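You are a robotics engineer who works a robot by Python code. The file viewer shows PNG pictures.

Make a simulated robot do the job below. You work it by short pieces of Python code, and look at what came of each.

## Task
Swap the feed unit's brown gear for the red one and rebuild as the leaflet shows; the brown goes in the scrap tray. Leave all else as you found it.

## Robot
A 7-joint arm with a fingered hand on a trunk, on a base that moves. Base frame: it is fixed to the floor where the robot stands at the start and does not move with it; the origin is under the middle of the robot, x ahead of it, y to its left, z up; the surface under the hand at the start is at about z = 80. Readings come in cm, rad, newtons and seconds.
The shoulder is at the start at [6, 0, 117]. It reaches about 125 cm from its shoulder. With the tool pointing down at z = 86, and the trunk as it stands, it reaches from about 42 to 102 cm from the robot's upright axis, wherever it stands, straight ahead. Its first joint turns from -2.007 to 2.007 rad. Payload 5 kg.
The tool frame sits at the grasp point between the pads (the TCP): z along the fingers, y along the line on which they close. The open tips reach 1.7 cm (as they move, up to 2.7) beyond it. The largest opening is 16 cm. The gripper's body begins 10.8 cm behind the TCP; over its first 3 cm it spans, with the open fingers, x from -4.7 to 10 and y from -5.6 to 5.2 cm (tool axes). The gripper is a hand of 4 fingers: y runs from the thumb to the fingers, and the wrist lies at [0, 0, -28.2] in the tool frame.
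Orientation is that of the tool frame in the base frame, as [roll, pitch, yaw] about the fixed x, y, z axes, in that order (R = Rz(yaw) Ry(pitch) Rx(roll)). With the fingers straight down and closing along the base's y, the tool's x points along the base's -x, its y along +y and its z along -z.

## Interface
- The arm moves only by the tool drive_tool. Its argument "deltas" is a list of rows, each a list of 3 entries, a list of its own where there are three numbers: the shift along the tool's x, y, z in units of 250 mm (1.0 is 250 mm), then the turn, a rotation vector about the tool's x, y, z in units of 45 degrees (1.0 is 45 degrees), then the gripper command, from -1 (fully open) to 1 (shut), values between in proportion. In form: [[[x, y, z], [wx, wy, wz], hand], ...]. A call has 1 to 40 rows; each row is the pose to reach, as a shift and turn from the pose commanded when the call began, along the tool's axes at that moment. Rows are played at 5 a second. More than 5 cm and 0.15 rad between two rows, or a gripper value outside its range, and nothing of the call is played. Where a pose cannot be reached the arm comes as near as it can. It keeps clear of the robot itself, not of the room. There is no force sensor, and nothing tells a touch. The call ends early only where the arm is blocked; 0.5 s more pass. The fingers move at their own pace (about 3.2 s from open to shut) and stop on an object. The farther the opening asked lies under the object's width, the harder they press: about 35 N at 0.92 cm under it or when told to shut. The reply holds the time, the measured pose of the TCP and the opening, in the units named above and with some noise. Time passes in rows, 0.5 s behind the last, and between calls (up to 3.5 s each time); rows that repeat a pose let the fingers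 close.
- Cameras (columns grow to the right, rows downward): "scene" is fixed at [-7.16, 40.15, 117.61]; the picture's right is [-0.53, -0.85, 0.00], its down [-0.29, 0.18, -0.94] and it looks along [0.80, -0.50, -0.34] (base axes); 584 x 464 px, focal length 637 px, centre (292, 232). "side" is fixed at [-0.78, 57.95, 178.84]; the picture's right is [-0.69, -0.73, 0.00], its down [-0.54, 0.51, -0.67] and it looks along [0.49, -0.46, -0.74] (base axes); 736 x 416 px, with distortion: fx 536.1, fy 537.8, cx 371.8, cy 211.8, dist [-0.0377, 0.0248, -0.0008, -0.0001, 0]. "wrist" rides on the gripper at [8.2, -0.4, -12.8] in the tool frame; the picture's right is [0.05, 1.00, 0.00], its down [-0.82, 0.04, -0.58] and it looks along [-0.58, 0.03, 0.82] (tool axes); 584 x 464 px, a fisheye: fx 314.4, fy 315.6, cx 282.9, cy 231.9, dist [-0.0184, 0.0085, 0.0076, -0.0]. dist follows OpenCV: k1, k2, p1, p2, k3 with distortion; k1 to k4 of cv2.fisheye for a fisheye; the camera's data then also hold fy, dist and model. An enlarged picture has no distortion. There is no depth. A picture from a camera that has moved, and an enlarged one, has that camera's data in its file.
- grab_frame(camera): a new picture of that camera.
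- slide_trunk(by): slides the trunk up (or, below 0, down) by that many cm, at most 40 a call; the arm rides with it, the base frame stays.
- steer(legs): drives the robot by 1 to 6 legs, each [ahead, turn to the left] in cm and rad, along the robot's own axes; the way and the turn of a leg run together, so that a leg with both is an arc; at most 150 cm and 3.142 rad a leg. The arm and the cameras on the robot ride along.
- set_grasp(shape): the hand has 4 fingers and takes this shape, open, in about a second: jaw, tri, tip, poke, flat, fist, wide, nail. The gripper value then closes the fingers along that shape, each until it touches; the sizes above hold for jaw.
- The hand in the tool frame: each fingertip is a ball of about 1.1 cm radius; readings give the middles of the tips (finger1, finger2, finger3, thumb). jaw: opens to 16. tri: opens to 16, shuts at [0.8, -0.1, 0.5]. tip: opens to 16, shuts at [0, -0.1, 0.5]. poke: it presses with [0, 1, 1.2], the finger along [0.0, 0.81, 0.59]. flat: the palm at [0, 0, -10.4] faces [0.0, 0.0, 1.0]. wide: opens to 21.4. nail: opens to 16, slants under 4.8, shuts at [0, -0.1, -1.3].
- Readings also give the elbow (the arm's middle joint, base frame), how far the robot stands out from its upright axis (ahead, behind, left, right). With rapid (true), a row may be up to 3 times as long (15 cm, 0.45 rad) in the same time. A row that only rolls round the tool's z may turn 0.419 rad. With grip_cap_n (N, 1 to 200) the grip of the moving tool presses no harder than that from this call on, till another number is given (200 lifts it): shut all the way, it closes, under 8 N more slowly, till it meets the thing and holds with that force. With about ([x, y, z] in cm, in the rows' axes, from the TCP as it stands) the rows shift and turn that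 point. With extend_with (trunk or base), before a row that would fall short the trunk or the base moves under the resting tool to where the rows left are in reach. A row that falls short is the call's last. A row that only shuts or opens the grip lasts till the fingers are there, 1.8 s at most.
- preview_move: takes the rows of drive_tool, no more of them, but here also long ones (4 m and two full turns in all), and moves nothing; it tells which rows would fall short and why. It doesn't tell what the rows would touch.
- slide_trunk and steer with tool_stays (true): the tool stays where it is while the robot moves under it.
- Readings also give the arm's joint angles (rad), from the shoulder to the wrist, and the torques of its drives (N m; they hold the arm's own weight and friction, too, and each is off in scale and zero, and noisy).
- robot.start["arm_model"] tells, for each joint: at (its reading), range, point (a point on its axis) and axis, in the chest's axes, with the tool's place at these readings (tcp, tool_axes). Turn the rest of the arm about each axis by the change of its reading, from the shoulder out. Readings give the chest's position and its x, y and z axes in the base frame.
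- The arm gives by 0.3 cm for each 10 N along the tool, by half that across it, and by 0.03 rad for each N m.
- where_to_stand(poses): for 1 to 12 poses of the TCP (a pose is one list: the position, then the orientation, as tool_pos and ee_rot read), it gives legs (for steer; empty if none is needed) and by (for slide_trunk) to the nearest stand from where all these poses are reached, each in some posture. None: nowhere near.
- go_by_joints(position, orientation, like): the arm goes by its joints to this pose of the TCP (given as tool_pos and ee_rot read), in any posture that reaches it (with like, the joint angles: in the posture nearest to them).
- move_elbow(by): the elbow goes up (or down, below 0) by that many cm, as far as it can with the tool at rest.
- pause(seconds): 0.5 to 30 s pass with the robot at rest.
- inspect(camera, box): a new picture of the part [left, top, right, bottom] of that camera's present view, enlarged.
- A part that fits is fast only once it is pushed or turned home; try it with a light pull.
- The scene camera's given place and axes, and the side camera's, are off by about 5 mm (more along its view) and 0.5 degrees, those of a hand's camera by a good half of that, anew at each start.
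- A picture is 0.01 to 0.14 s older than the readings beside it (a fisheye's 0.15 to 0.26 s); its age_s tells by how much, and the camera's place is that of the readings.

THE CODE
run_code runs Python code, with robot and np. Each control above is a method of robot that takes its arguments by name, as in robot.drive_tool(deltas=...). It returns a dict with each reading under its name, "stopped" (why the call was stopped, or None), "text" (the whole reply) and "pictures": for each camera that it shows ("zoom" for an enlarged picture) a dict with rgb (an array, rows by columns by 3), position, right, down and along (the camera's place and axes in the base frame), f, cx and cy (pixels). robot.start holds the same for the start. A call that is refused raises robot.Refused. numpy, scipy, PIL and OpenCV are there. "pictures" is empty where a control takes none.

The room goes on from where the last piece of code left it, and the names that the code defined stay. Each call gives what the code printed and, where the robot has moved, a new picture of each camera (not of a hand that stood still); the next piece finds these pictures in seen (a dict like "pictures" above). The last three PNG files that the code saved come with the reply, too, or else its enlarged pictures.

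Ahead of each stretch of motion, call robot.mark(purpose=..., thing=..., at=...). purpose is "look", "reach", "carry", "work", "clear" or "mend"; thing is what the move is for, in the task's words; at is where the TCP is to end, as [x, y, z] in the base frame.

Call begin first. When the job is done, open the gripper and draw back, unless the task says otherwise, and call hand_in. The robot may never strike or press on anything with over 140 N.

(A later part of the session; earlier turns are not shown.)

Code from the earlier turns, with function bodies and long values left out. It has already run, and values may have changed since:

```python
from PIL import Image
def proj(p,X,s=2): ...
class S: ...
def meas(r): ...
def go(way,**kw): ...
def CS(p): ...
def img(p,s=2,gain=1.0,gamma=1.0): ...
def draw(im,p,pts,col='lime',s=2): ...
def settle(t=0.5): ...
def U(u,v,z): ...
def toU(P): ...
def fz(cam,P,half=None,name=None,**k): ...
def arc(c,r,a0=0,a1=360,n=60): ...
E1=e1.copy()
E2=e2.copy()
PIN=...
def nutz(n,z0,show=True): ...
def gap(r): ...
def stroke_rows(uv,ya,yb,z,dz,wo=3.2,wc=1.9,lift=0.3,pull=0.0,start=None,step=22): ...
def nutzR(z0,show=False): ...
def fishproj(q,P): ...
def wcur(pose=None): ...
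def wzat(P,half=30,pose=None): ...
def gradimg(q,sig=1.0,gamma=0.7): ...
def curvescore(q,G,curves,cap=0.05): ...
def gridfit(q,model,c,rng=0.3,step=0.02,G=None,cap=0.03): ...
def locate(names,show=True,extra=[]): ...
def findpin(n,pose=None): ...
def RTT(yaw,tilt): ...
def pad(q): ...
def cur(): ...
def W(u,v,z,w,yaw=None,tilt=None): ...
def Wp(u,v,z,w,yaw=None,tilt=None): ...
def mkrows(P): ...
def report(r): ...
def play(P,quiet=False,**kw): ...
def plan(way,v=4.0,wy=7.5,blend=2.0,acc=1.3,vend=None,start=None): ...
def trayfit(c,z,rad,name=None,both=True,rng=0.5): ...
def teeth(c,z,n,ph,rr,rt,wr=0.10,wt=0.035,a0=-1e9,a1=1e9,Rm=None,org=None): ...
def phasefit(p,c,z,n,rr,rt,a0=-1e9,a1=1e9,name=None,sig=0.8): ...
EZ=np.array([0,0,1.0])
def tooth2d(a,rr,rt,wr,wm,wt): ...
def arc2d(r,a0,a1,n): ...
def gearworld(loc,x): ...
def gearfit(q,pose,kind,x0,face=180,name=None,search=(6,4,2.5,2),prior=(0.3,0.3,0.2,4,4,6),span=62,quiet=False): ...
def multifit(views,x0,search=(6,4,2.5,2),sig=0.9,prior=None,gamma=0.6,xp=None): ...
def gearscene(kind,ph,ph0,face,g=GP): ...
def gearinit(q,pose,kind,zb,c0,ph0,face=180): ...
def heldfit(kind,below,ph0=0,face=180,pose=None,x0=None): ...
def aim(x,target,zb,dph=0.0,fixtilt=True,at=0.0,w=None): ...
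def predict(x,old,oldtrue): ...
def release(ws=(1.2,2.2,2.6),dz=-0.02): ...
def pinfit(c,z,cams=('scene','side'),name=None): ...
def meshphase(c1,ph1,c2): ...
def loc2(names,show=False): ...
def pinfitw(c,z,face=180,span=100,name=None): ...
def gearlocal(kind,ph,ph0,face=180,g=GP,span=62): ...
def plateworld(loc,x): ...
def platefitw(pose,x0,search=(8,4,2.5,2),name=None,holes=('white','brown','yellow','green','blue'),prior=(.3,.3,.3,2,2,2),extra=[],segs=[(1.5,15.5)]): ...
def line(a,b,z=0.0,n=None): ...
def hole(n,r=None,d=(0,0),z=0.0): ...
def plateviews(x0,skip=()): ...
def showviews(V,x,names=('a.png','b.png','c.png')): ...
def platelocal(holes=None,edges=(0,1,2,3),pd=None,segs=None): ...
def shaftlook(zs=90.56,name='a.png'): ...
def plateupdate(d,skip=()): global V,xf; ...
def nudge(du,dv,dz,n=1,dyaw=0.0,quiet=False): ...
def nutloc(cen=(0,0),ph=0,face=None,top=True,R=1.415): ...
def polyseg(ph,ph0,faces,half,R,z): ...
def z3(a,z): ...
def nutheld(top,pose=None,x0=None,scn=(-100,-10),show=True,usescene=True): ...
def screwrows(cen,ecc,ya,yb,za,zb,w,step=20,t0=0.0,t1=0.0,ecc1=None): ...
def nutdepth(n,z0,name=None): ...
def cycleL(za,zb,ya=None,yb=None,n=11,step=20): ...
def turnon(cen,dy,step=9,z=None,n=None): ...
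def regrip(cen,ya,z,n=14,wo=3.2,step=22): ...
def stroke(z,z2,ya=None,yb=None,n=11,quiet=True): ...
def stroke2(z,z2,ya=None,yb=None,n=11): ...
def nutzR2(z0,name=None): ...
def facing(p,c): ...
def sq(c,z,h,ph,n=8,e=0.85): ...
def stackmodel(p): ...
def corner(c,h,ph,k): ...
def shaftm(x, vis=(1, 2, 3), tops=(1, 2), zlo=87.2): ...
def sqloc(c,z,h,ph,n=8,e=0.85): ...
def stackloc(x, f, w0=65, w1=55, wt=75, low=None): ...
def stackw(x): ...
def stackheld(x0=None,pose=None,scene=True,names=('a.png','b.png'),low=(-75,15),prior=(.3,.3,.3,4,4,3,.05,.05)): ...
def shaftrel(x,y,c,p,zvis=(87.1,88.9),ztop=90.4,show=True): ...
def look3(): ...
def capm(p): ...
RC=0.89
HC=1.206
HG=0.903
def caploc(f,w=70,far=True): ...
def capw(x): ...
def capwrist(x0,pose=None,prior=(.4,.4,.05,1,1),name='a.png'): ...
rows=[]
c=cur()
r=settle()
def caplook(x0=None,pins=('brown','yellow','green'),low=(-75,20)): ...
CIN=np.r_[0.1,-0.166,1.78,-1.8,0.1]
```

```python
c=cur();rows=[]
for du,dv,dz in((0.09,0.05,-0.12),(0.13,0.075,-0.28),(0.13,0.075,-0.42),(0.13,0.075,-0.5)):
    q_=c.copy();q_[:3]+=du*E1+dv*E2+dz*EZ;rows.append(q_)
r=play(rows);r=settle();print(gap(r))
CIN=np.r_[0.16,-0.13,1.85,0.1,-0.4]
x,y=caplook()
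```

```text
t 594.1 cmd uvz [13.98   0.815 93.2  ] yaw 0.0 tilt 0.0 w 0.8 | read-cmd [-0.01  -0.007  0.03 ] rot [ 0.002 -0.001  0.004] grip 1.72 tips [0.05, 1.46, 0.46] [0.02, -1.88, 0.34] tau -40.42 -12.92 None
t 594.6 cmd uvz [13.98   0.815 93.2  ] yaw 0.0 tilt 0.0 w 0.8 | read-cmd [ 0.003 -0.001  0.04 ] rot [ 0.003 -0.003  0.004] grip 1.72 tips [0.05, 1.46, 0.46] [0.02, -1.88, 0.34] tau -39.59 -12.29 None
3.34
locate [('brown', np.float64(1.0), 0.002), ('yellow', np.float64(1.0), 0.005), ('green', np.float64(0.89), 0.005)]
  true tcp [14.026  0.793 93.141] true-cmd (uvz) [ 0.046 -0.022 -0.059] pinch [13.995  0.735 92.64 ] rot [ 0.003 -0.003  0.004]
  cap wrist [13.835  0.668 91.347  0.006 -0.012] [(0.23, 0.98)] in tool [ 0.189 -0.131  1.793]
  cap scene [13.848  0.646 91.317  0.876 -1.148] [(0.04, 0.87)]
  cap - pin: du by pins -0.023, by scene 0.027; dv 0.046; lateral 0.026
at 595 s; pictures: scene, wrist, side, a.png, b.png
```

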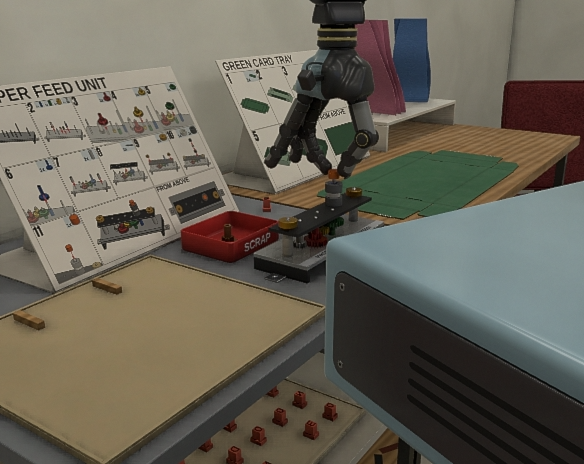

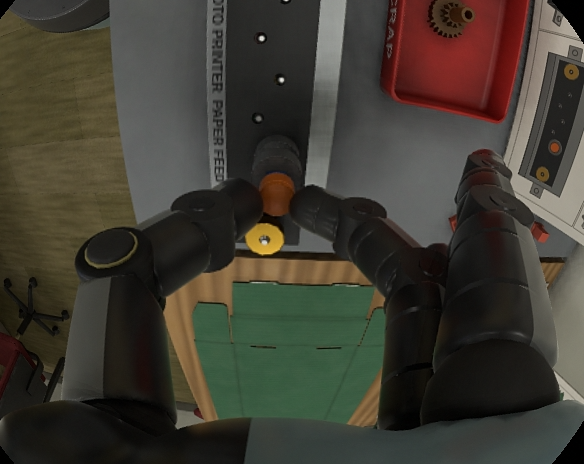

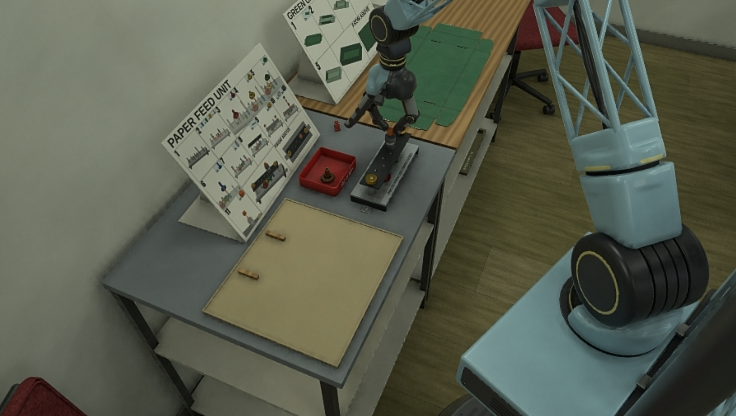

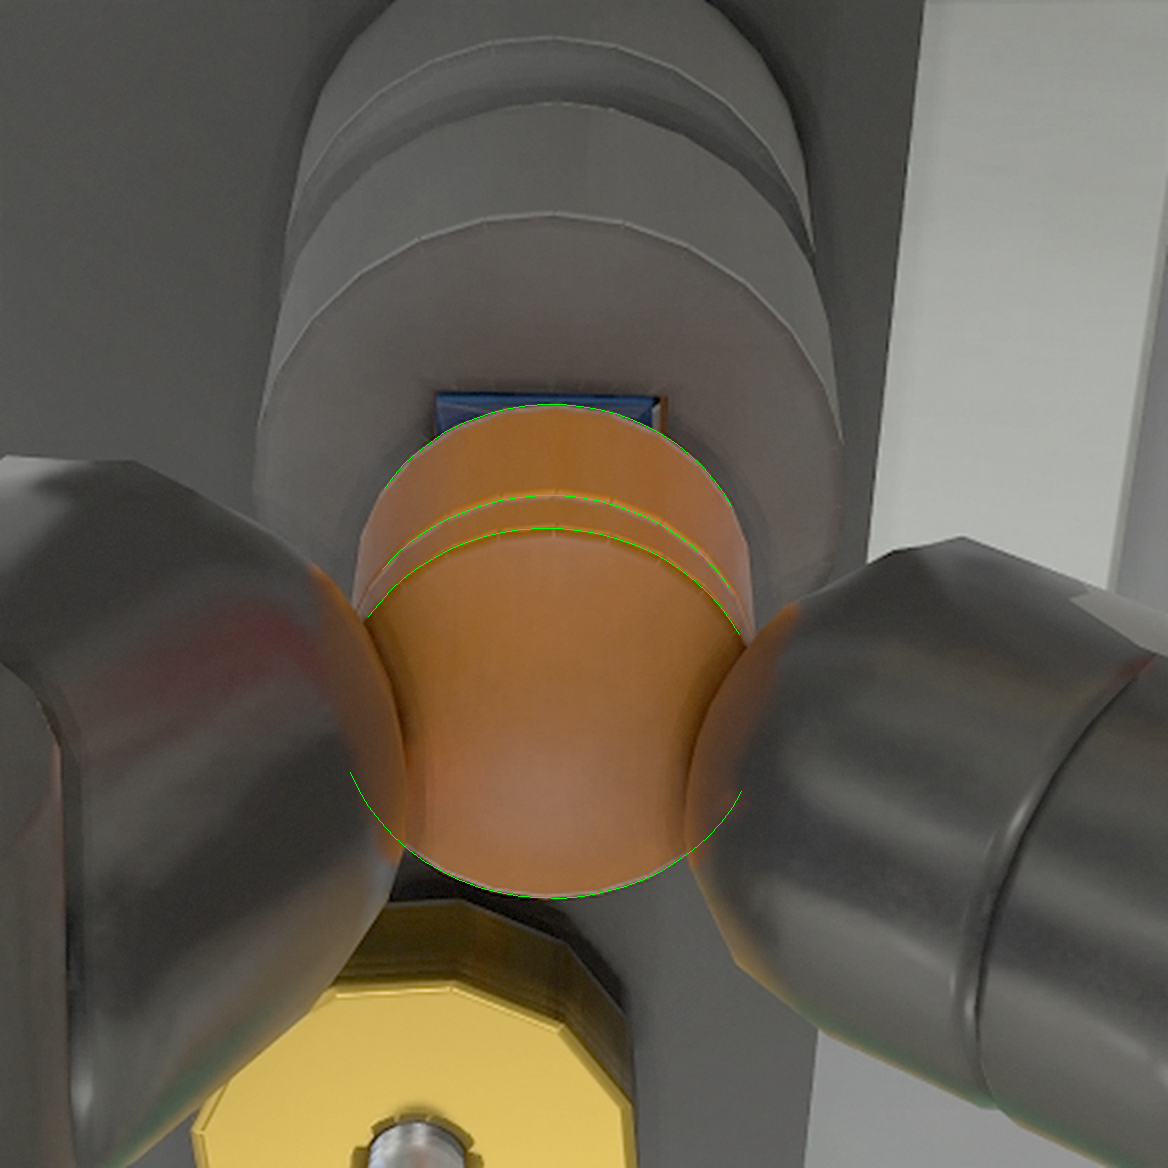

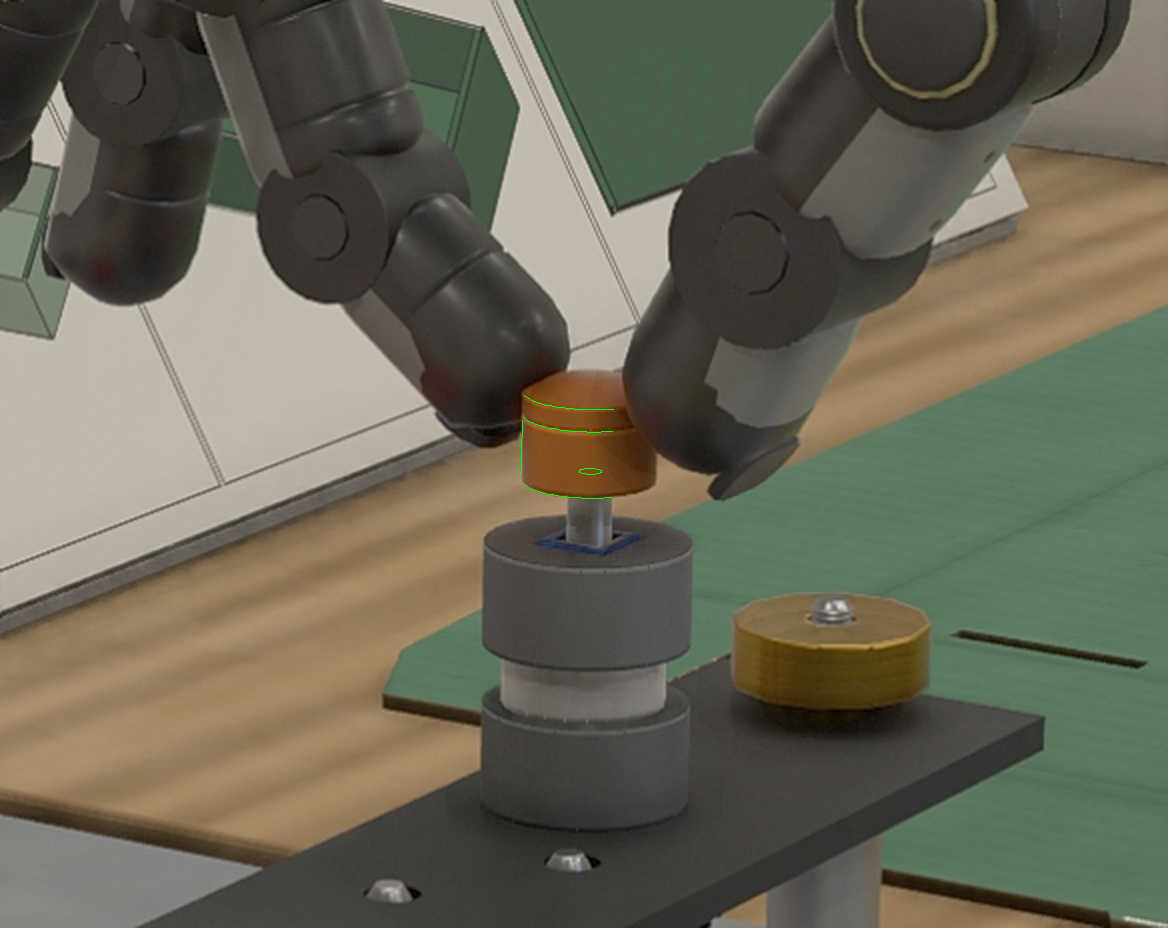

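```python
robot.mark(purpose='work',thing='cap',at=list(map(float,S.p-1.0*EZ)))
c=cur();rows=[]
for dv,dz in((-0.015,-0.12),(-0.03,-0.3),(-0.03,-0.5),(-0.03,-0.68),(-0.03,-0.8)):
    q_=c.copy();q_[:3]+=dv*E2+dz*EZ;rows.append(q_)
r=play(rows);r=settle();print(gap(r))
x,y=caplook()
```

```text
t 596.0 cmd uvz [13.98   0.785 92.4  ] yaw 0.0 tilt 0.0 w 0.8 | read-cmd [-0.002  0.042  0.15 ] rot [ 0.003 -0.003  0.004] grip 1.72 tips [0.05, 1.46, 0.46] [0.02, -1.88, 0.34] tau -38.6 -11.96 None
t 596.5 cmd uvz [13.98   0.785 92.4  ] yaw 0.0 tilt 0.0 w 0.8 | read-cmd [0.002 0.051 0.15 ] rot [ 0.003 -0.003  0.004] grip 1.72 tips [0.05, 1.46, 0.46] [0.02, -1.88, 0.34] tau -37.97 -12.61 None
3.34
locate [('brown', np.float64(1.0), 0.002), ('yellow', np.float64(1.0), 0.007), ('green', np.float64(0.88), 0.219)]
  true tcp [14.006  0.786 92.502] true-cmd (uvz) [0.026 0.001 0.102] pinch [13.976  0.728 92.002] rot [ 0.003 -0.002  0.005]
  cap wrist [13.792  0.665 90.746  0.228  0.399] [(0.24, 0.96)] in tool [ 0.211 -0.127  1.756]
  cap scene [13.807  0.644 90.703  0.438  0.615] [(0.23, 0.86)]
  cap - pin: du by pins -0.066, by scene -0.015; dv 0.042; lateral 0.044
at 597 s; pictures: scene, wrist, side, a.png, b.png
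```

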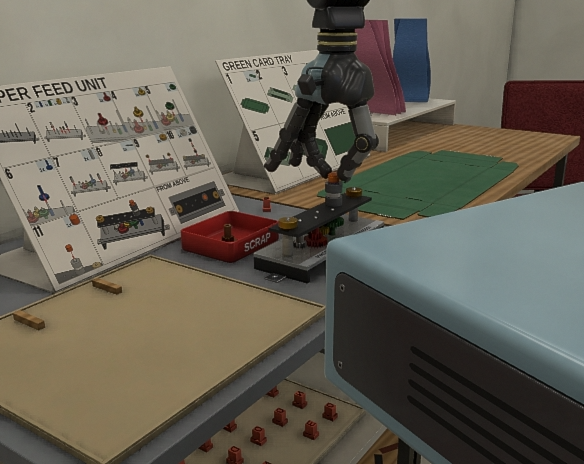

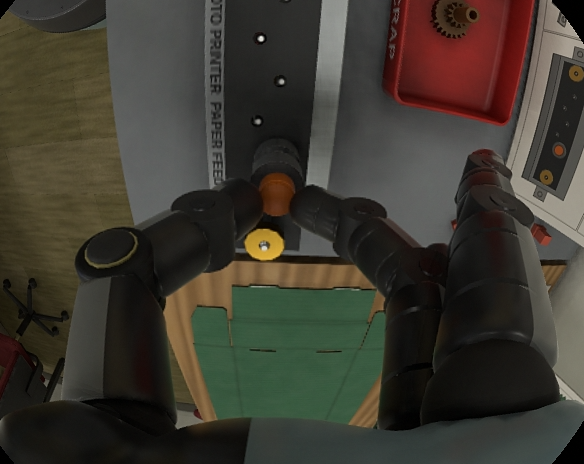

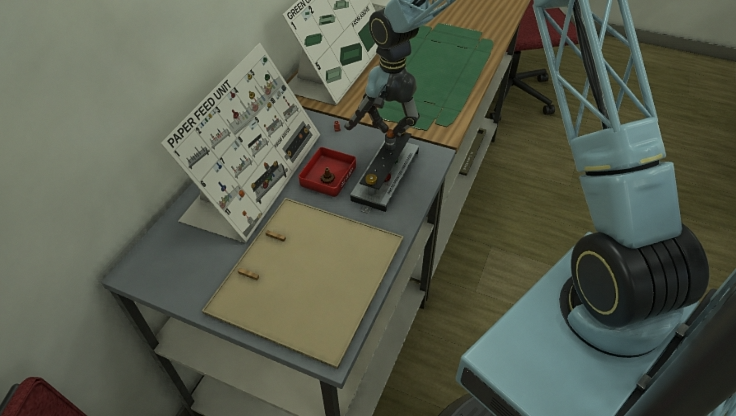

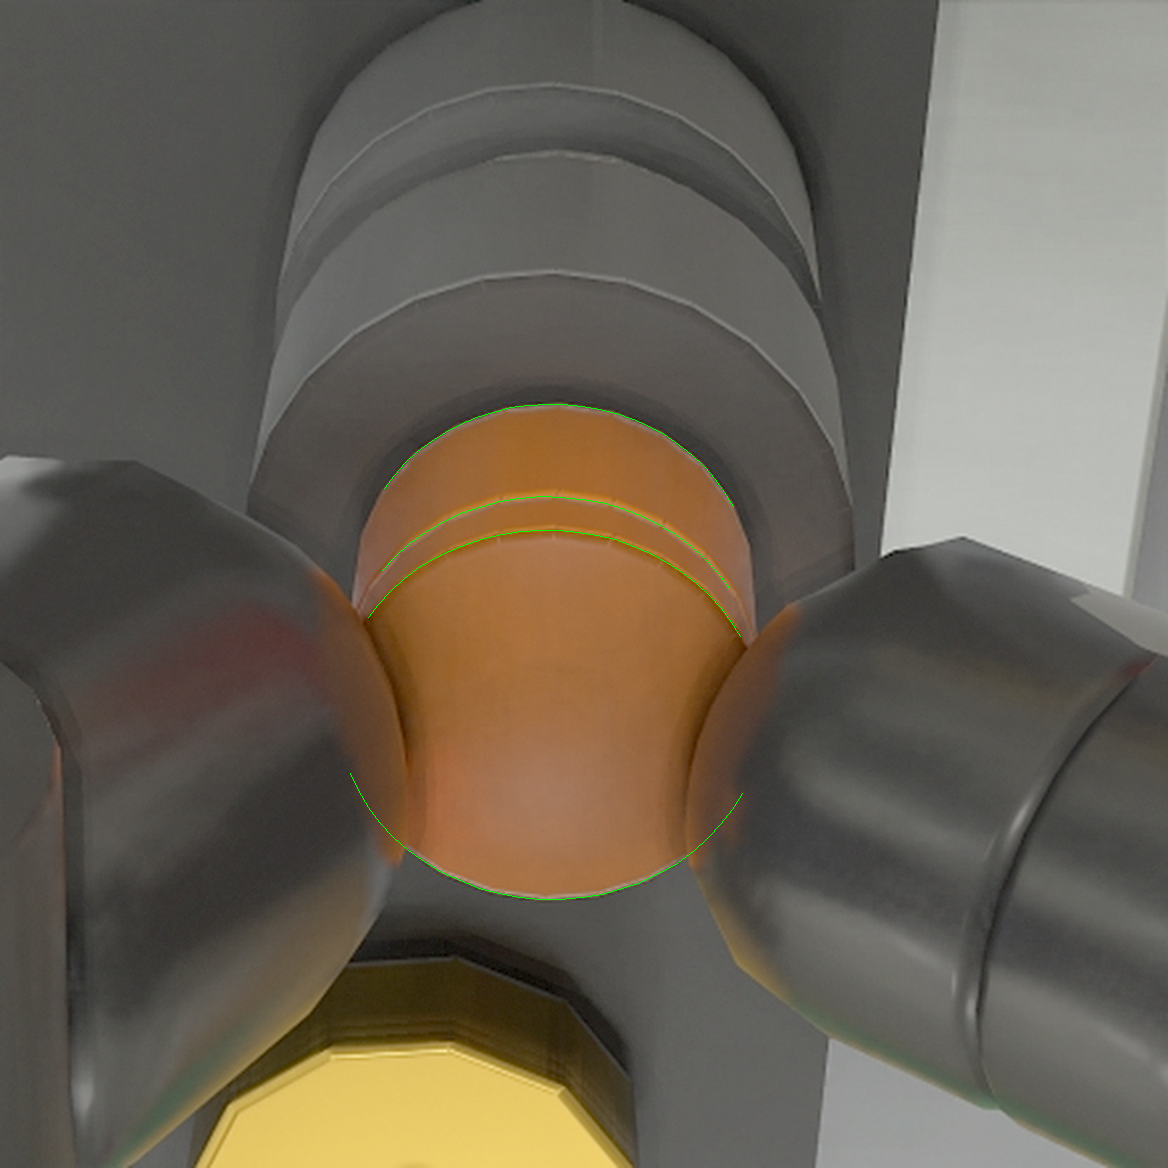

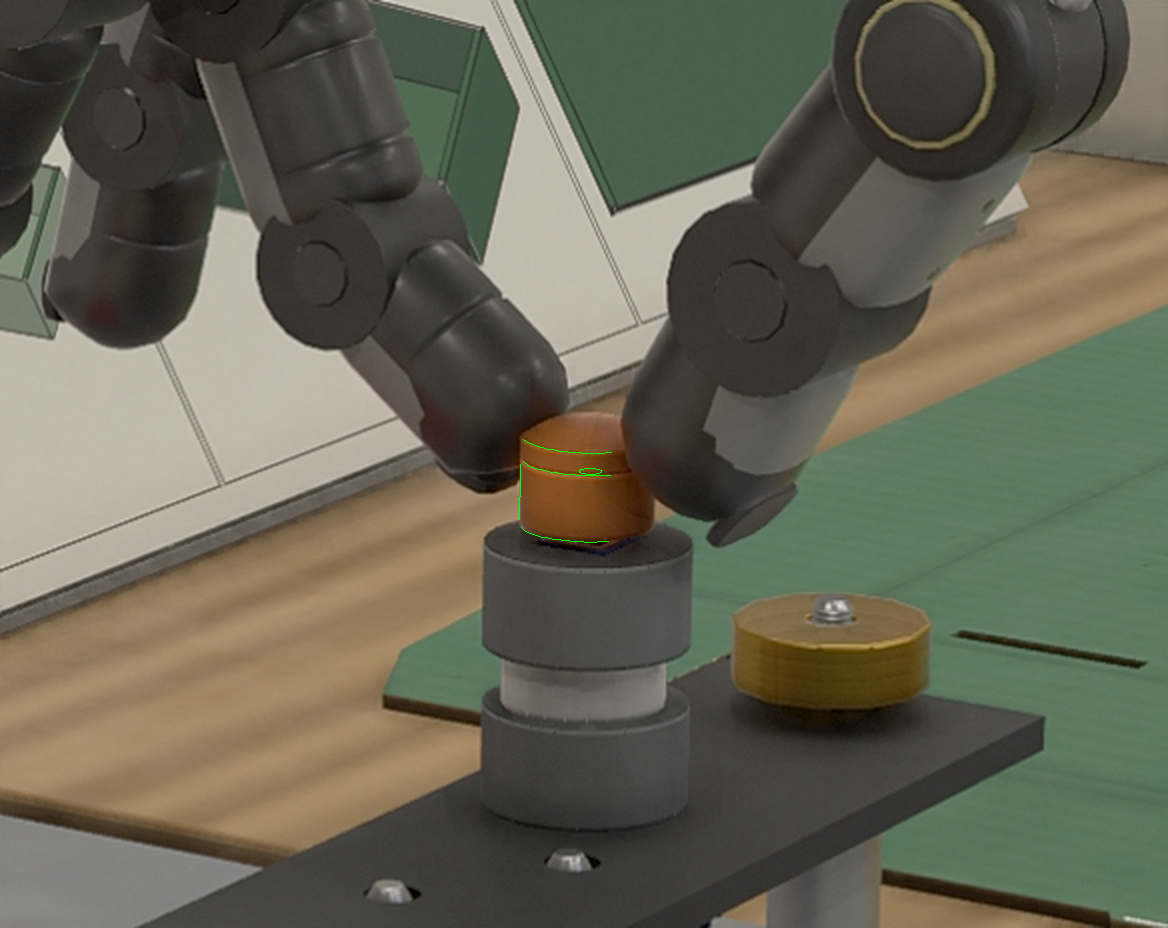

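```python
c=cur();rows=[]
for du,dv,dz in((0.015,-0.02,-0.12),(0.025,-0.03,-0.26),(0.025,-0.03,-0.4)):
    q_=c.copy();q_[:3]+=du*E1+dv*E2+dz*EZ;rows.append(q_)
r=play(rows);r=settle();print(gap(r))
CIN=np.r_[0.18,-0.13,1.75,0.1,0]
x,y=caplook(pins=('brown','yellow'))
```

```text
t 597.4 cmd uvz [14.005  0.755 92.   ] yaw 0.0 tilt 0.0 w 0.8 | read-cmd [ 0.037 -0.032  0.37 ] rot [ 0.001 -0.003  0.004] grip 1.69 tips [0.05, 1.46, 0.46] [0.02, -1.88, 0.34] tau -33.96 -11.03 None
t 597.9 cmd uvz [14.005  0.755 92.   ] yaw 0.0 tilt 0.0 w 0.8 | read-cmd [ 0.028 -0.028  0.38 ] rot [ 0.001 -0.003  0.004] grip 1.69 tips [0.05, 1.46, 0.46] [0.02, -1.88, 0.34] tau -35.29 -10.01 None
3.34
locate [('brown', np.float64(1.0), 0.004), ('yellow', np.float64(1.0), 0.003)]
  true tcp [14.031  0.766 92.323] true-cmd (uvz) [0.026 0.011 0.323] pinch [14.002  0.708 91.823] rot [ 0.001 -0.003  0.004]
  cap wrist [13.809  0.632 90.659  0.153  0.041] [(0.23, 0.95)] in tool [ 0.224 -0.14   1.663]
  cap scene [13.834  0.625 90.601  0.161 -0.043] [(0.22, 0.92)]
  cap - pin: du by pins -0.049, by scene -0.012; dv 0.010; lateral 0.014
at 598 s; pictures: scene, wrist, side, a.png, b.png
```

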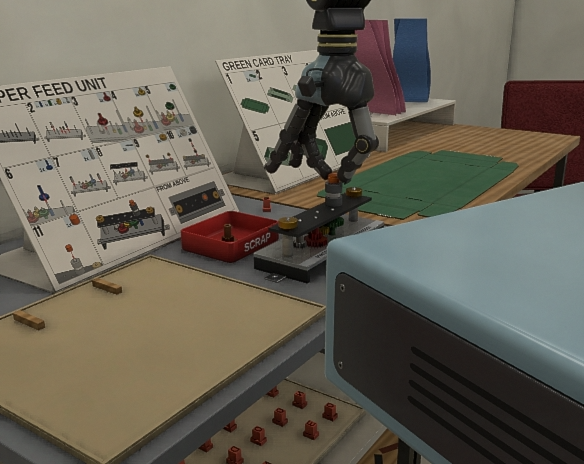

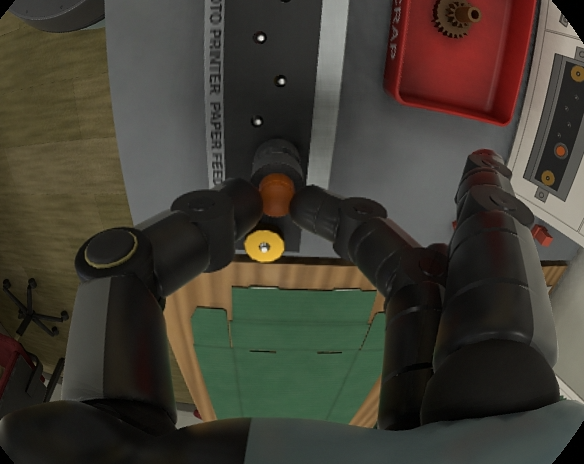

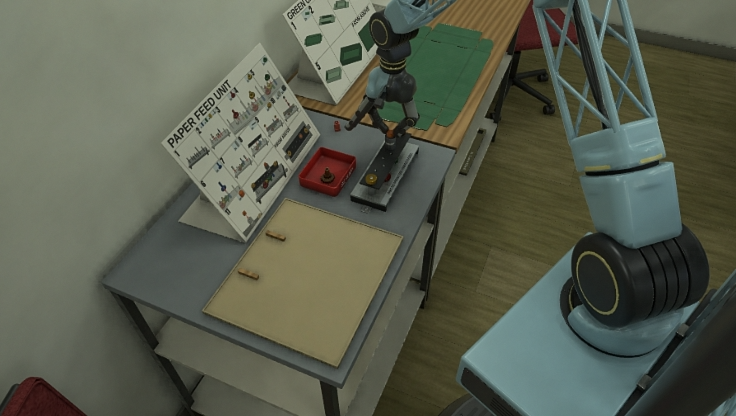

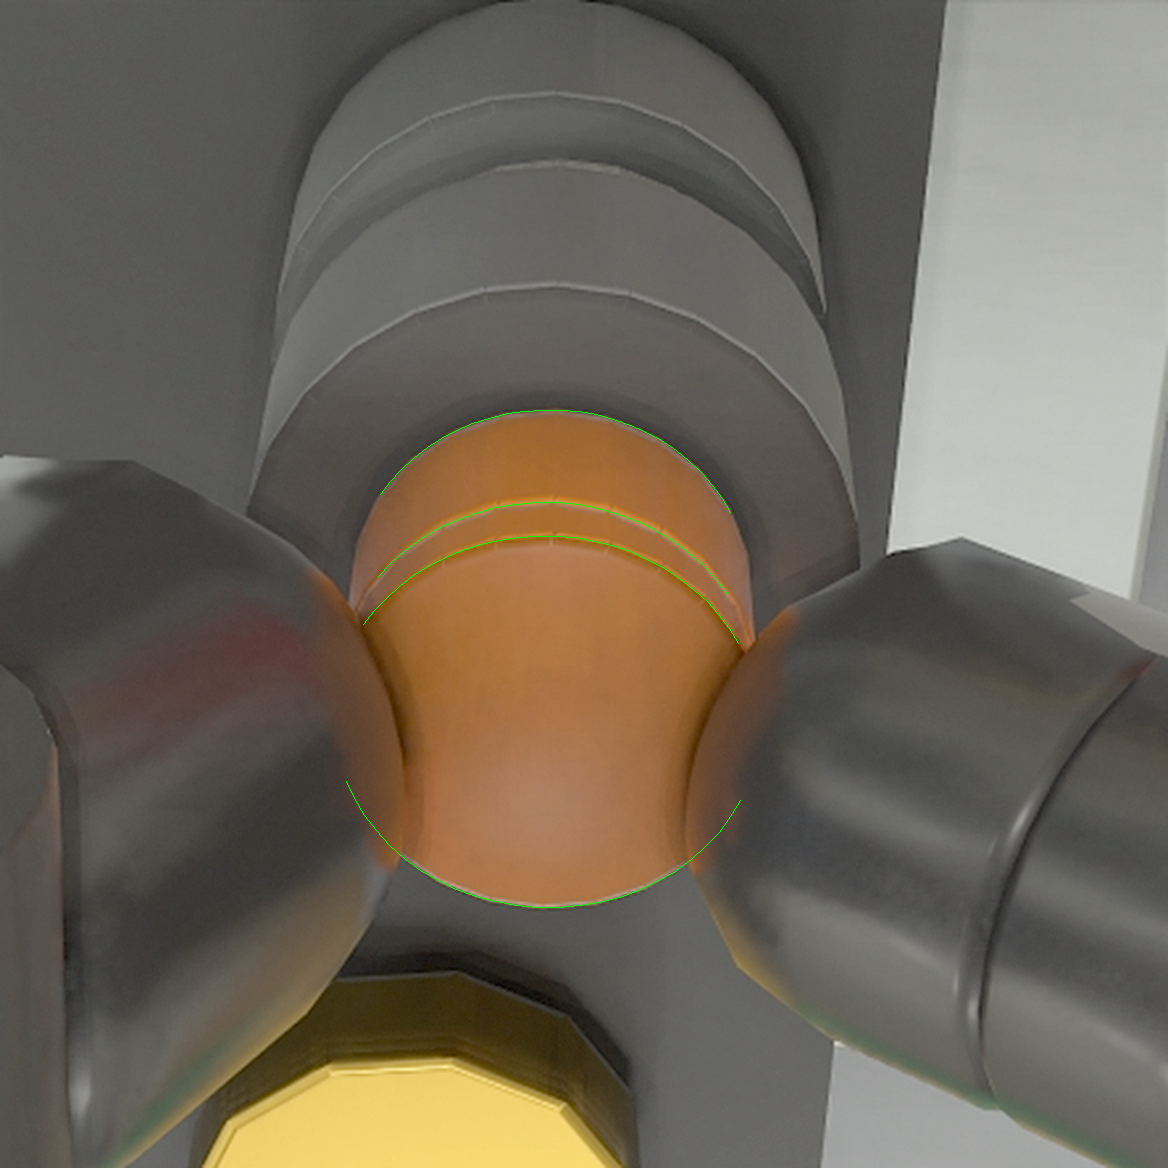

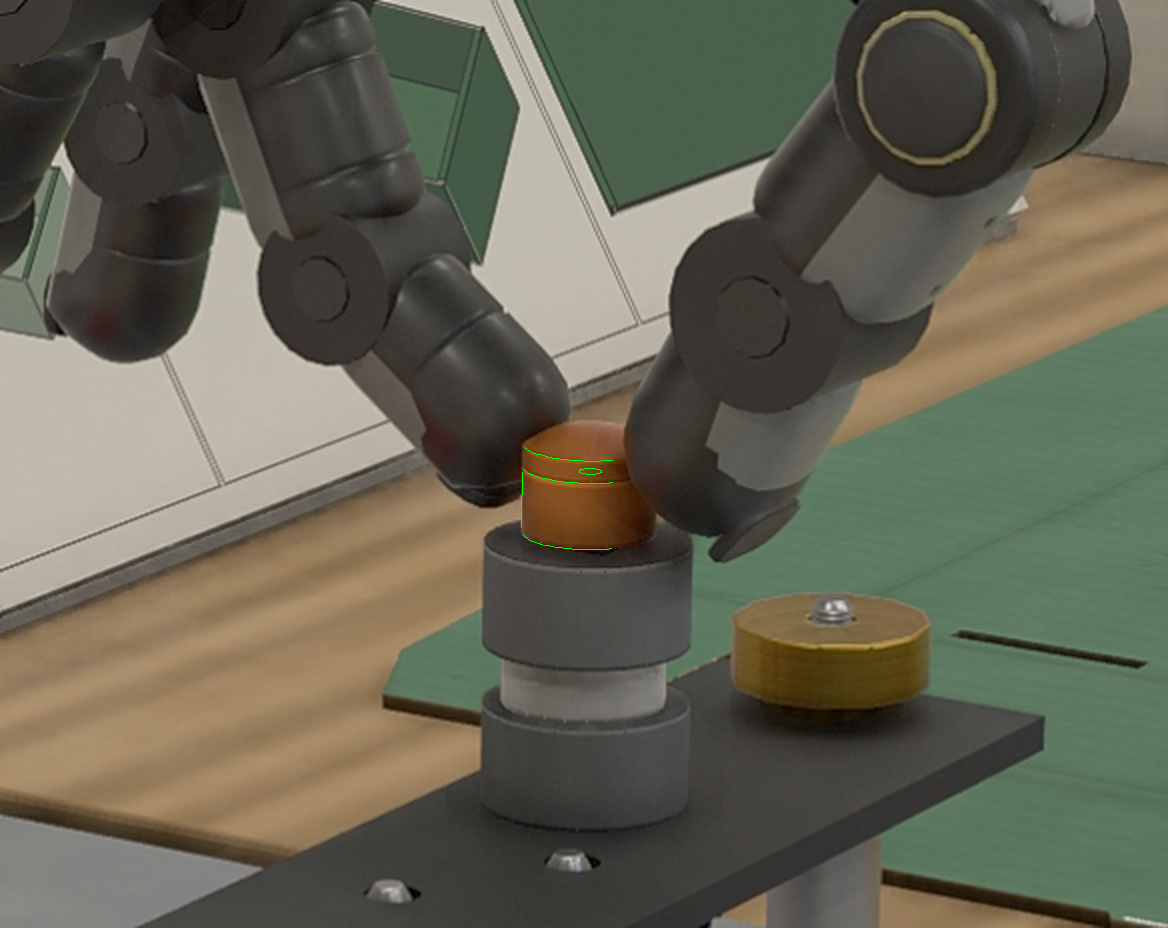

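```python
import os
print(os.getcwd(),[f for f in sorted(os.listdir('.')) if f.endswith('.png')][:60])
def capfitS(p,x0=(13.86,0.62,90.58),low=(-75,20)):
    f=facing(p,(13.86,0.62))
    ms=lambda y:gearworld([z3(arc2d(RC,f+low[0],f+low[1],25),h) for h in(0,HG,HC)]+[line(arc2d(RC,f-90,f-90,1)[0],arc2d(RC,f-90,f-90,1)[0],n=12)+np.c_[np.zeros((12,2)),np.linspace(0.05,0.8,12)]],np.r_[y,0,0])
    return ms
for k,v in list(globals().items()):
    if isinstance(v,dict) and 'rgb' in v and 'position' in v and np.linalg.norm(np.array(v['position'])-[-7.16,40.15,117.61])<2.5:
        uv=proj(v,U(13.86,0.62,91),1);H_,W_=np.asarray(v['rgb']).shape[:2]
        if 0<uv[0]<W_ and 0<uv[1]<H_: print(k,round(v['f']),np.round(uv),np.asarray(v['rgb'])[int(uv[1]),int(uv[0])])
p0=CS(robot.start['pictures']['scene']);p1=CS(robot.grab_frame(camera='scene')['pictures']['scene'])
uv=proj(p0,U(13.86,0.62,90.5),1);box=(int(uv[0])-20,int(uv[1])-22,int(uv[0])+20,int(uv[1])+26)
T=Image.new('RGB',(1280,768))
for i,p in enumerate((p0,p1)): T.paste(Image.fromarray(np.asarray(p['rgb']).astype('uint8')).crop(box).resize((640,768),Image.BICUBIC),(640*i,0))
T.save('a.png')
```

```text
/workdir/runs/start0 ['a.png', 'b.png', 'c.png', 'pins.png', 'pscene.png', 'pside.png', 't_scene.png', 't_side.png']
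p_ 3838 [295. 119.] [84 83 75]
at 598 s; pictures: a.png
```

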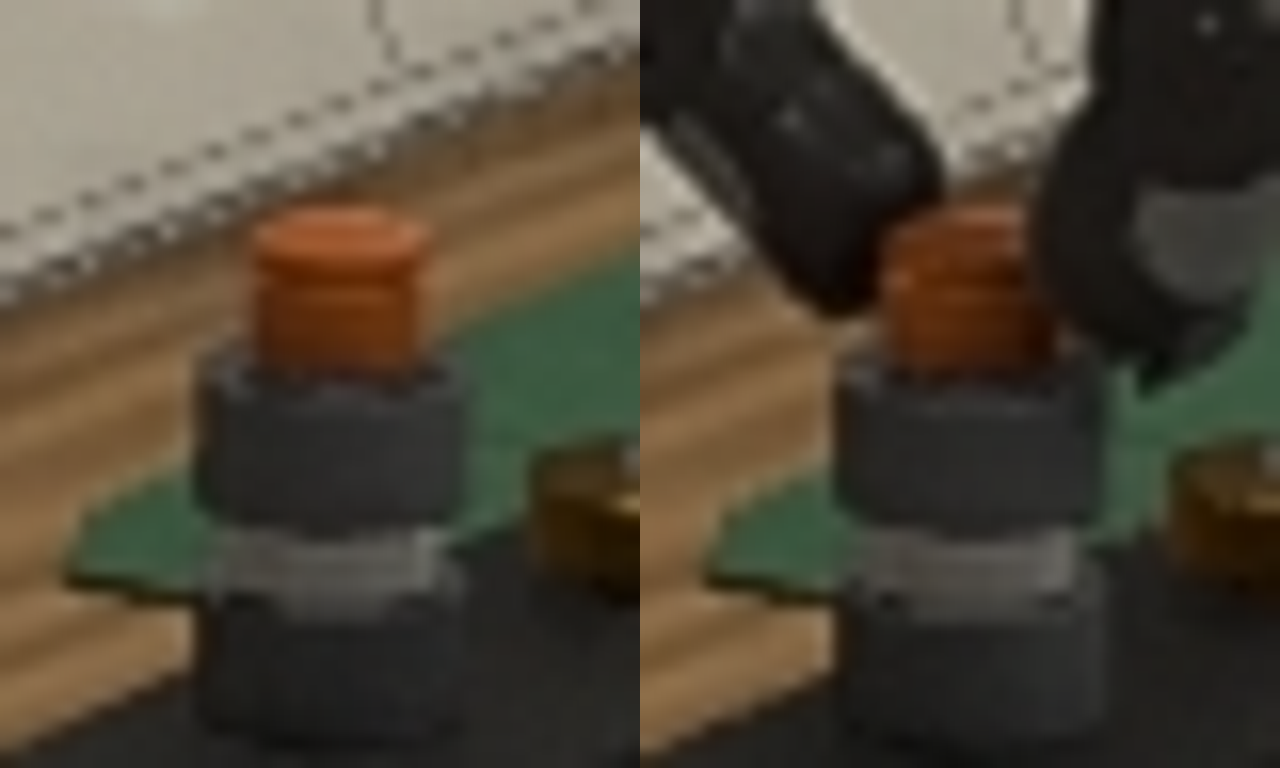

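```python
r=nudge(0.0,0.0,-0.3,n=3);r=settle();print(gap(r))
CIN=np.r_[0.2,-0.14,1.66,0.1,0]
x,y=caplook(pins=('brown','yellow'))
```

```text
t 598.7 cmd uvz [14.005  0.755 91.7  ] yaw 0.0 tilt 0.0 w 0.8 | read-cmd [0.124 0.018 0.65 ] rot [ 0.001 -0.003  0.004] grip 1.74 tips [0.05, 1.46, 0.46] [0.02, -2.01, 0.28] tau -30.8 -9.17 None
t 599.2 cmd uvz [14.005  0.755 91.7  ] yaw 0.0 tilt 0.0 w 0.8 | read-cmd [0.124 0.018 0.65 ] rot [ 0.001 -0.003  0.004] grip 1.75 tips [0.05, 1.46, 0.46] [0.02, -2.01, 0.28] tau -32.13 -10.23 None
3.4699999999999998
locate [('brown', np.float64(1.0), 0.004), ('yellow', np.float64(1.0), 0.005)]
  true tcp [14.043  0.769 92.261] true-cmd (uvz) [0.038 0.014 0.561] pinch [14.014  0.711 91.76 ] rot [ 0.001 -0.003  0.004]
  cap wrist [13.806  0.635 90.687  0.231  0.154] [(0.22, 0.97)] in tool [ 0.238 -0.139  1.573]
  cap scene [13.832  0.627 90.606  0.498 -0.309] [(0.23, 0.9)]
  cap - pin: du by pins -0.052, by scene -0.012; dv 0.013; lateral 0.017
at 599 s; pictures: scene, wrist, side, a.png, b.png
```

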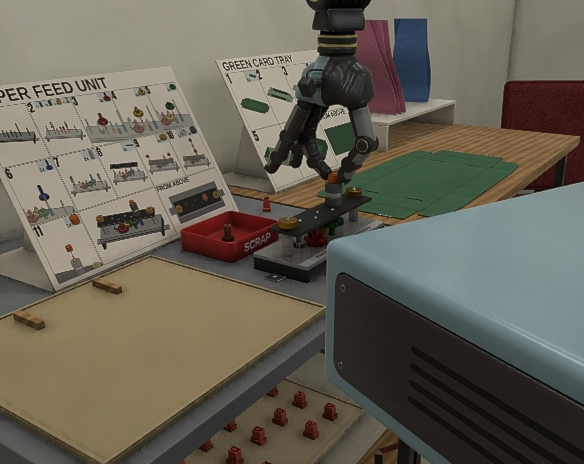

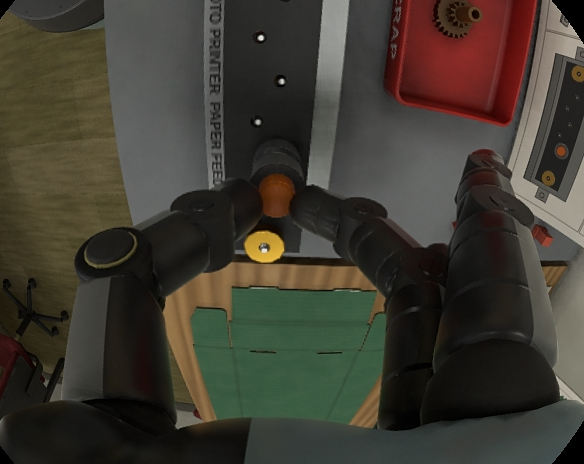

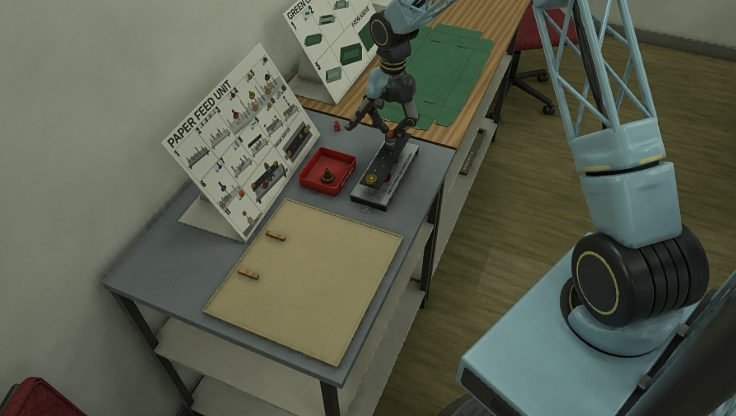

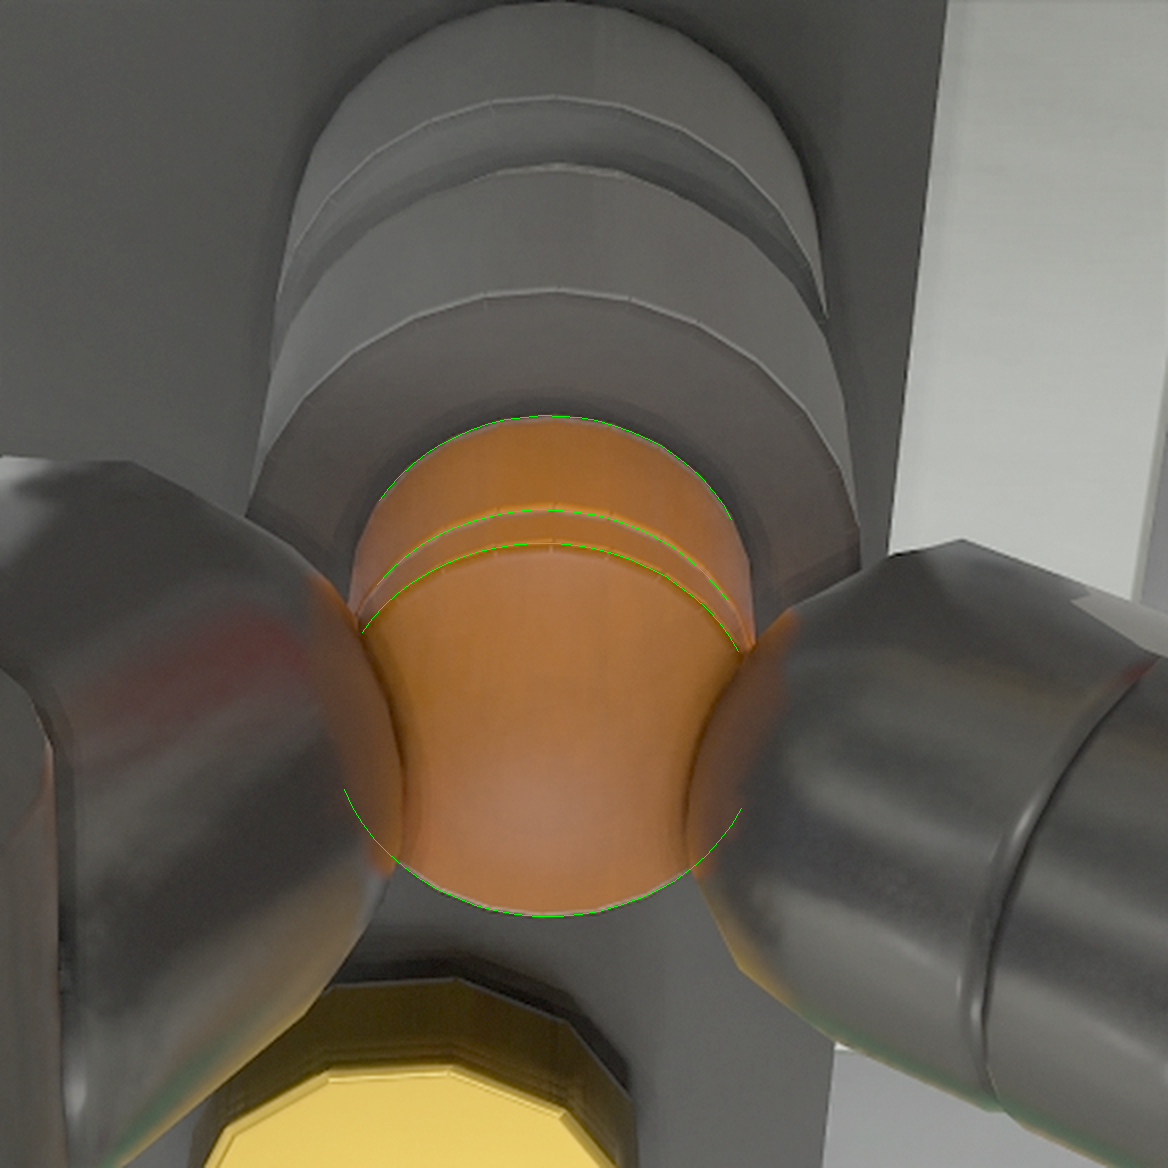

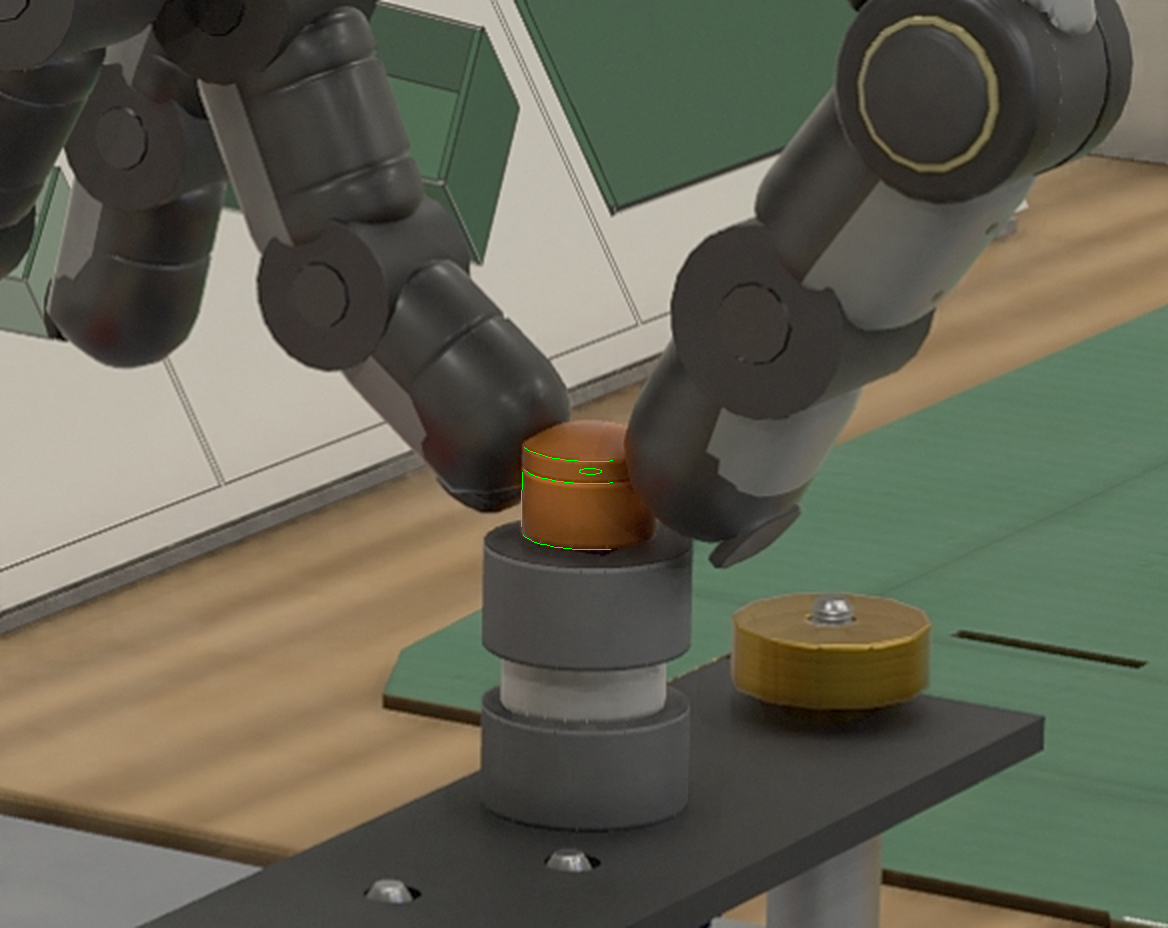

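```python
c=cur();rows=[]
for dz in(0.3,0.6,0.72):
    q_=c.copy();q_[2]+=dz;rows.append(q_)
for dz in(0.76,0.88,1.0):
    q_=c.copy();q_[2]+=dz;rows.append(q_)
r=play(rows,grip_cap_n=3);r=settle();print(gap(r))
x,y=caplook(x0=np.r_[13.83,0.63,90.65,0,0],pins=('brown','yellow'))
```

```text
t 600.9 cmd uvz [14.005  0.755 92.7  ] yaw 0.0 tilt 0.0 w 0.8 | read-cmd [-0.026 -0.027  0.08 ] rot [ 0.003 -0.003  0.004] grip 1.71 tips [0.08, 1.62, 0.53] [0.02, -2.01, 0.28] tau -39.78 -12.88 None
t 601.4 cmd uvz [14.005  0.755 92.7  ] yaw 0.0 tilt 0.0 w 0.8 | read-cmd [-0.03  -0.036  0.11 ] rot [ 0.003 -0.003  0.004] grip 1.59 tips [0.08, 1.62, 0.53] [0.0, -1.9, 0.35] tau -39.51 -12.58 None
3.52
locate [('brown', np.float64(1.0), 0.005), ('yellow', np.float64(1.0), 0.005)]
  true tcp [14.045  0.743 92.731] true-cmd (uvz) [ 0.04  -0.012  0.031] pinch [14.014  0.685 92.231] rot [ 0.003 -0.003  0.004]
  cap wrist [13.805  0.633 90.715  0.285  0.069] [(0.24, 0.96)] in tool [ 0.237 -0.117  2.016]
  cap scene [13.83   0.619 90.602  0.07   0.008] [(0.23, 0.95)]
  cap - pin: du by pins -0.052, by scene -0.005; dv 0.010; lateral 0.011
at 601 s; pictures: scene, wrist, side, a.png, b.png
```

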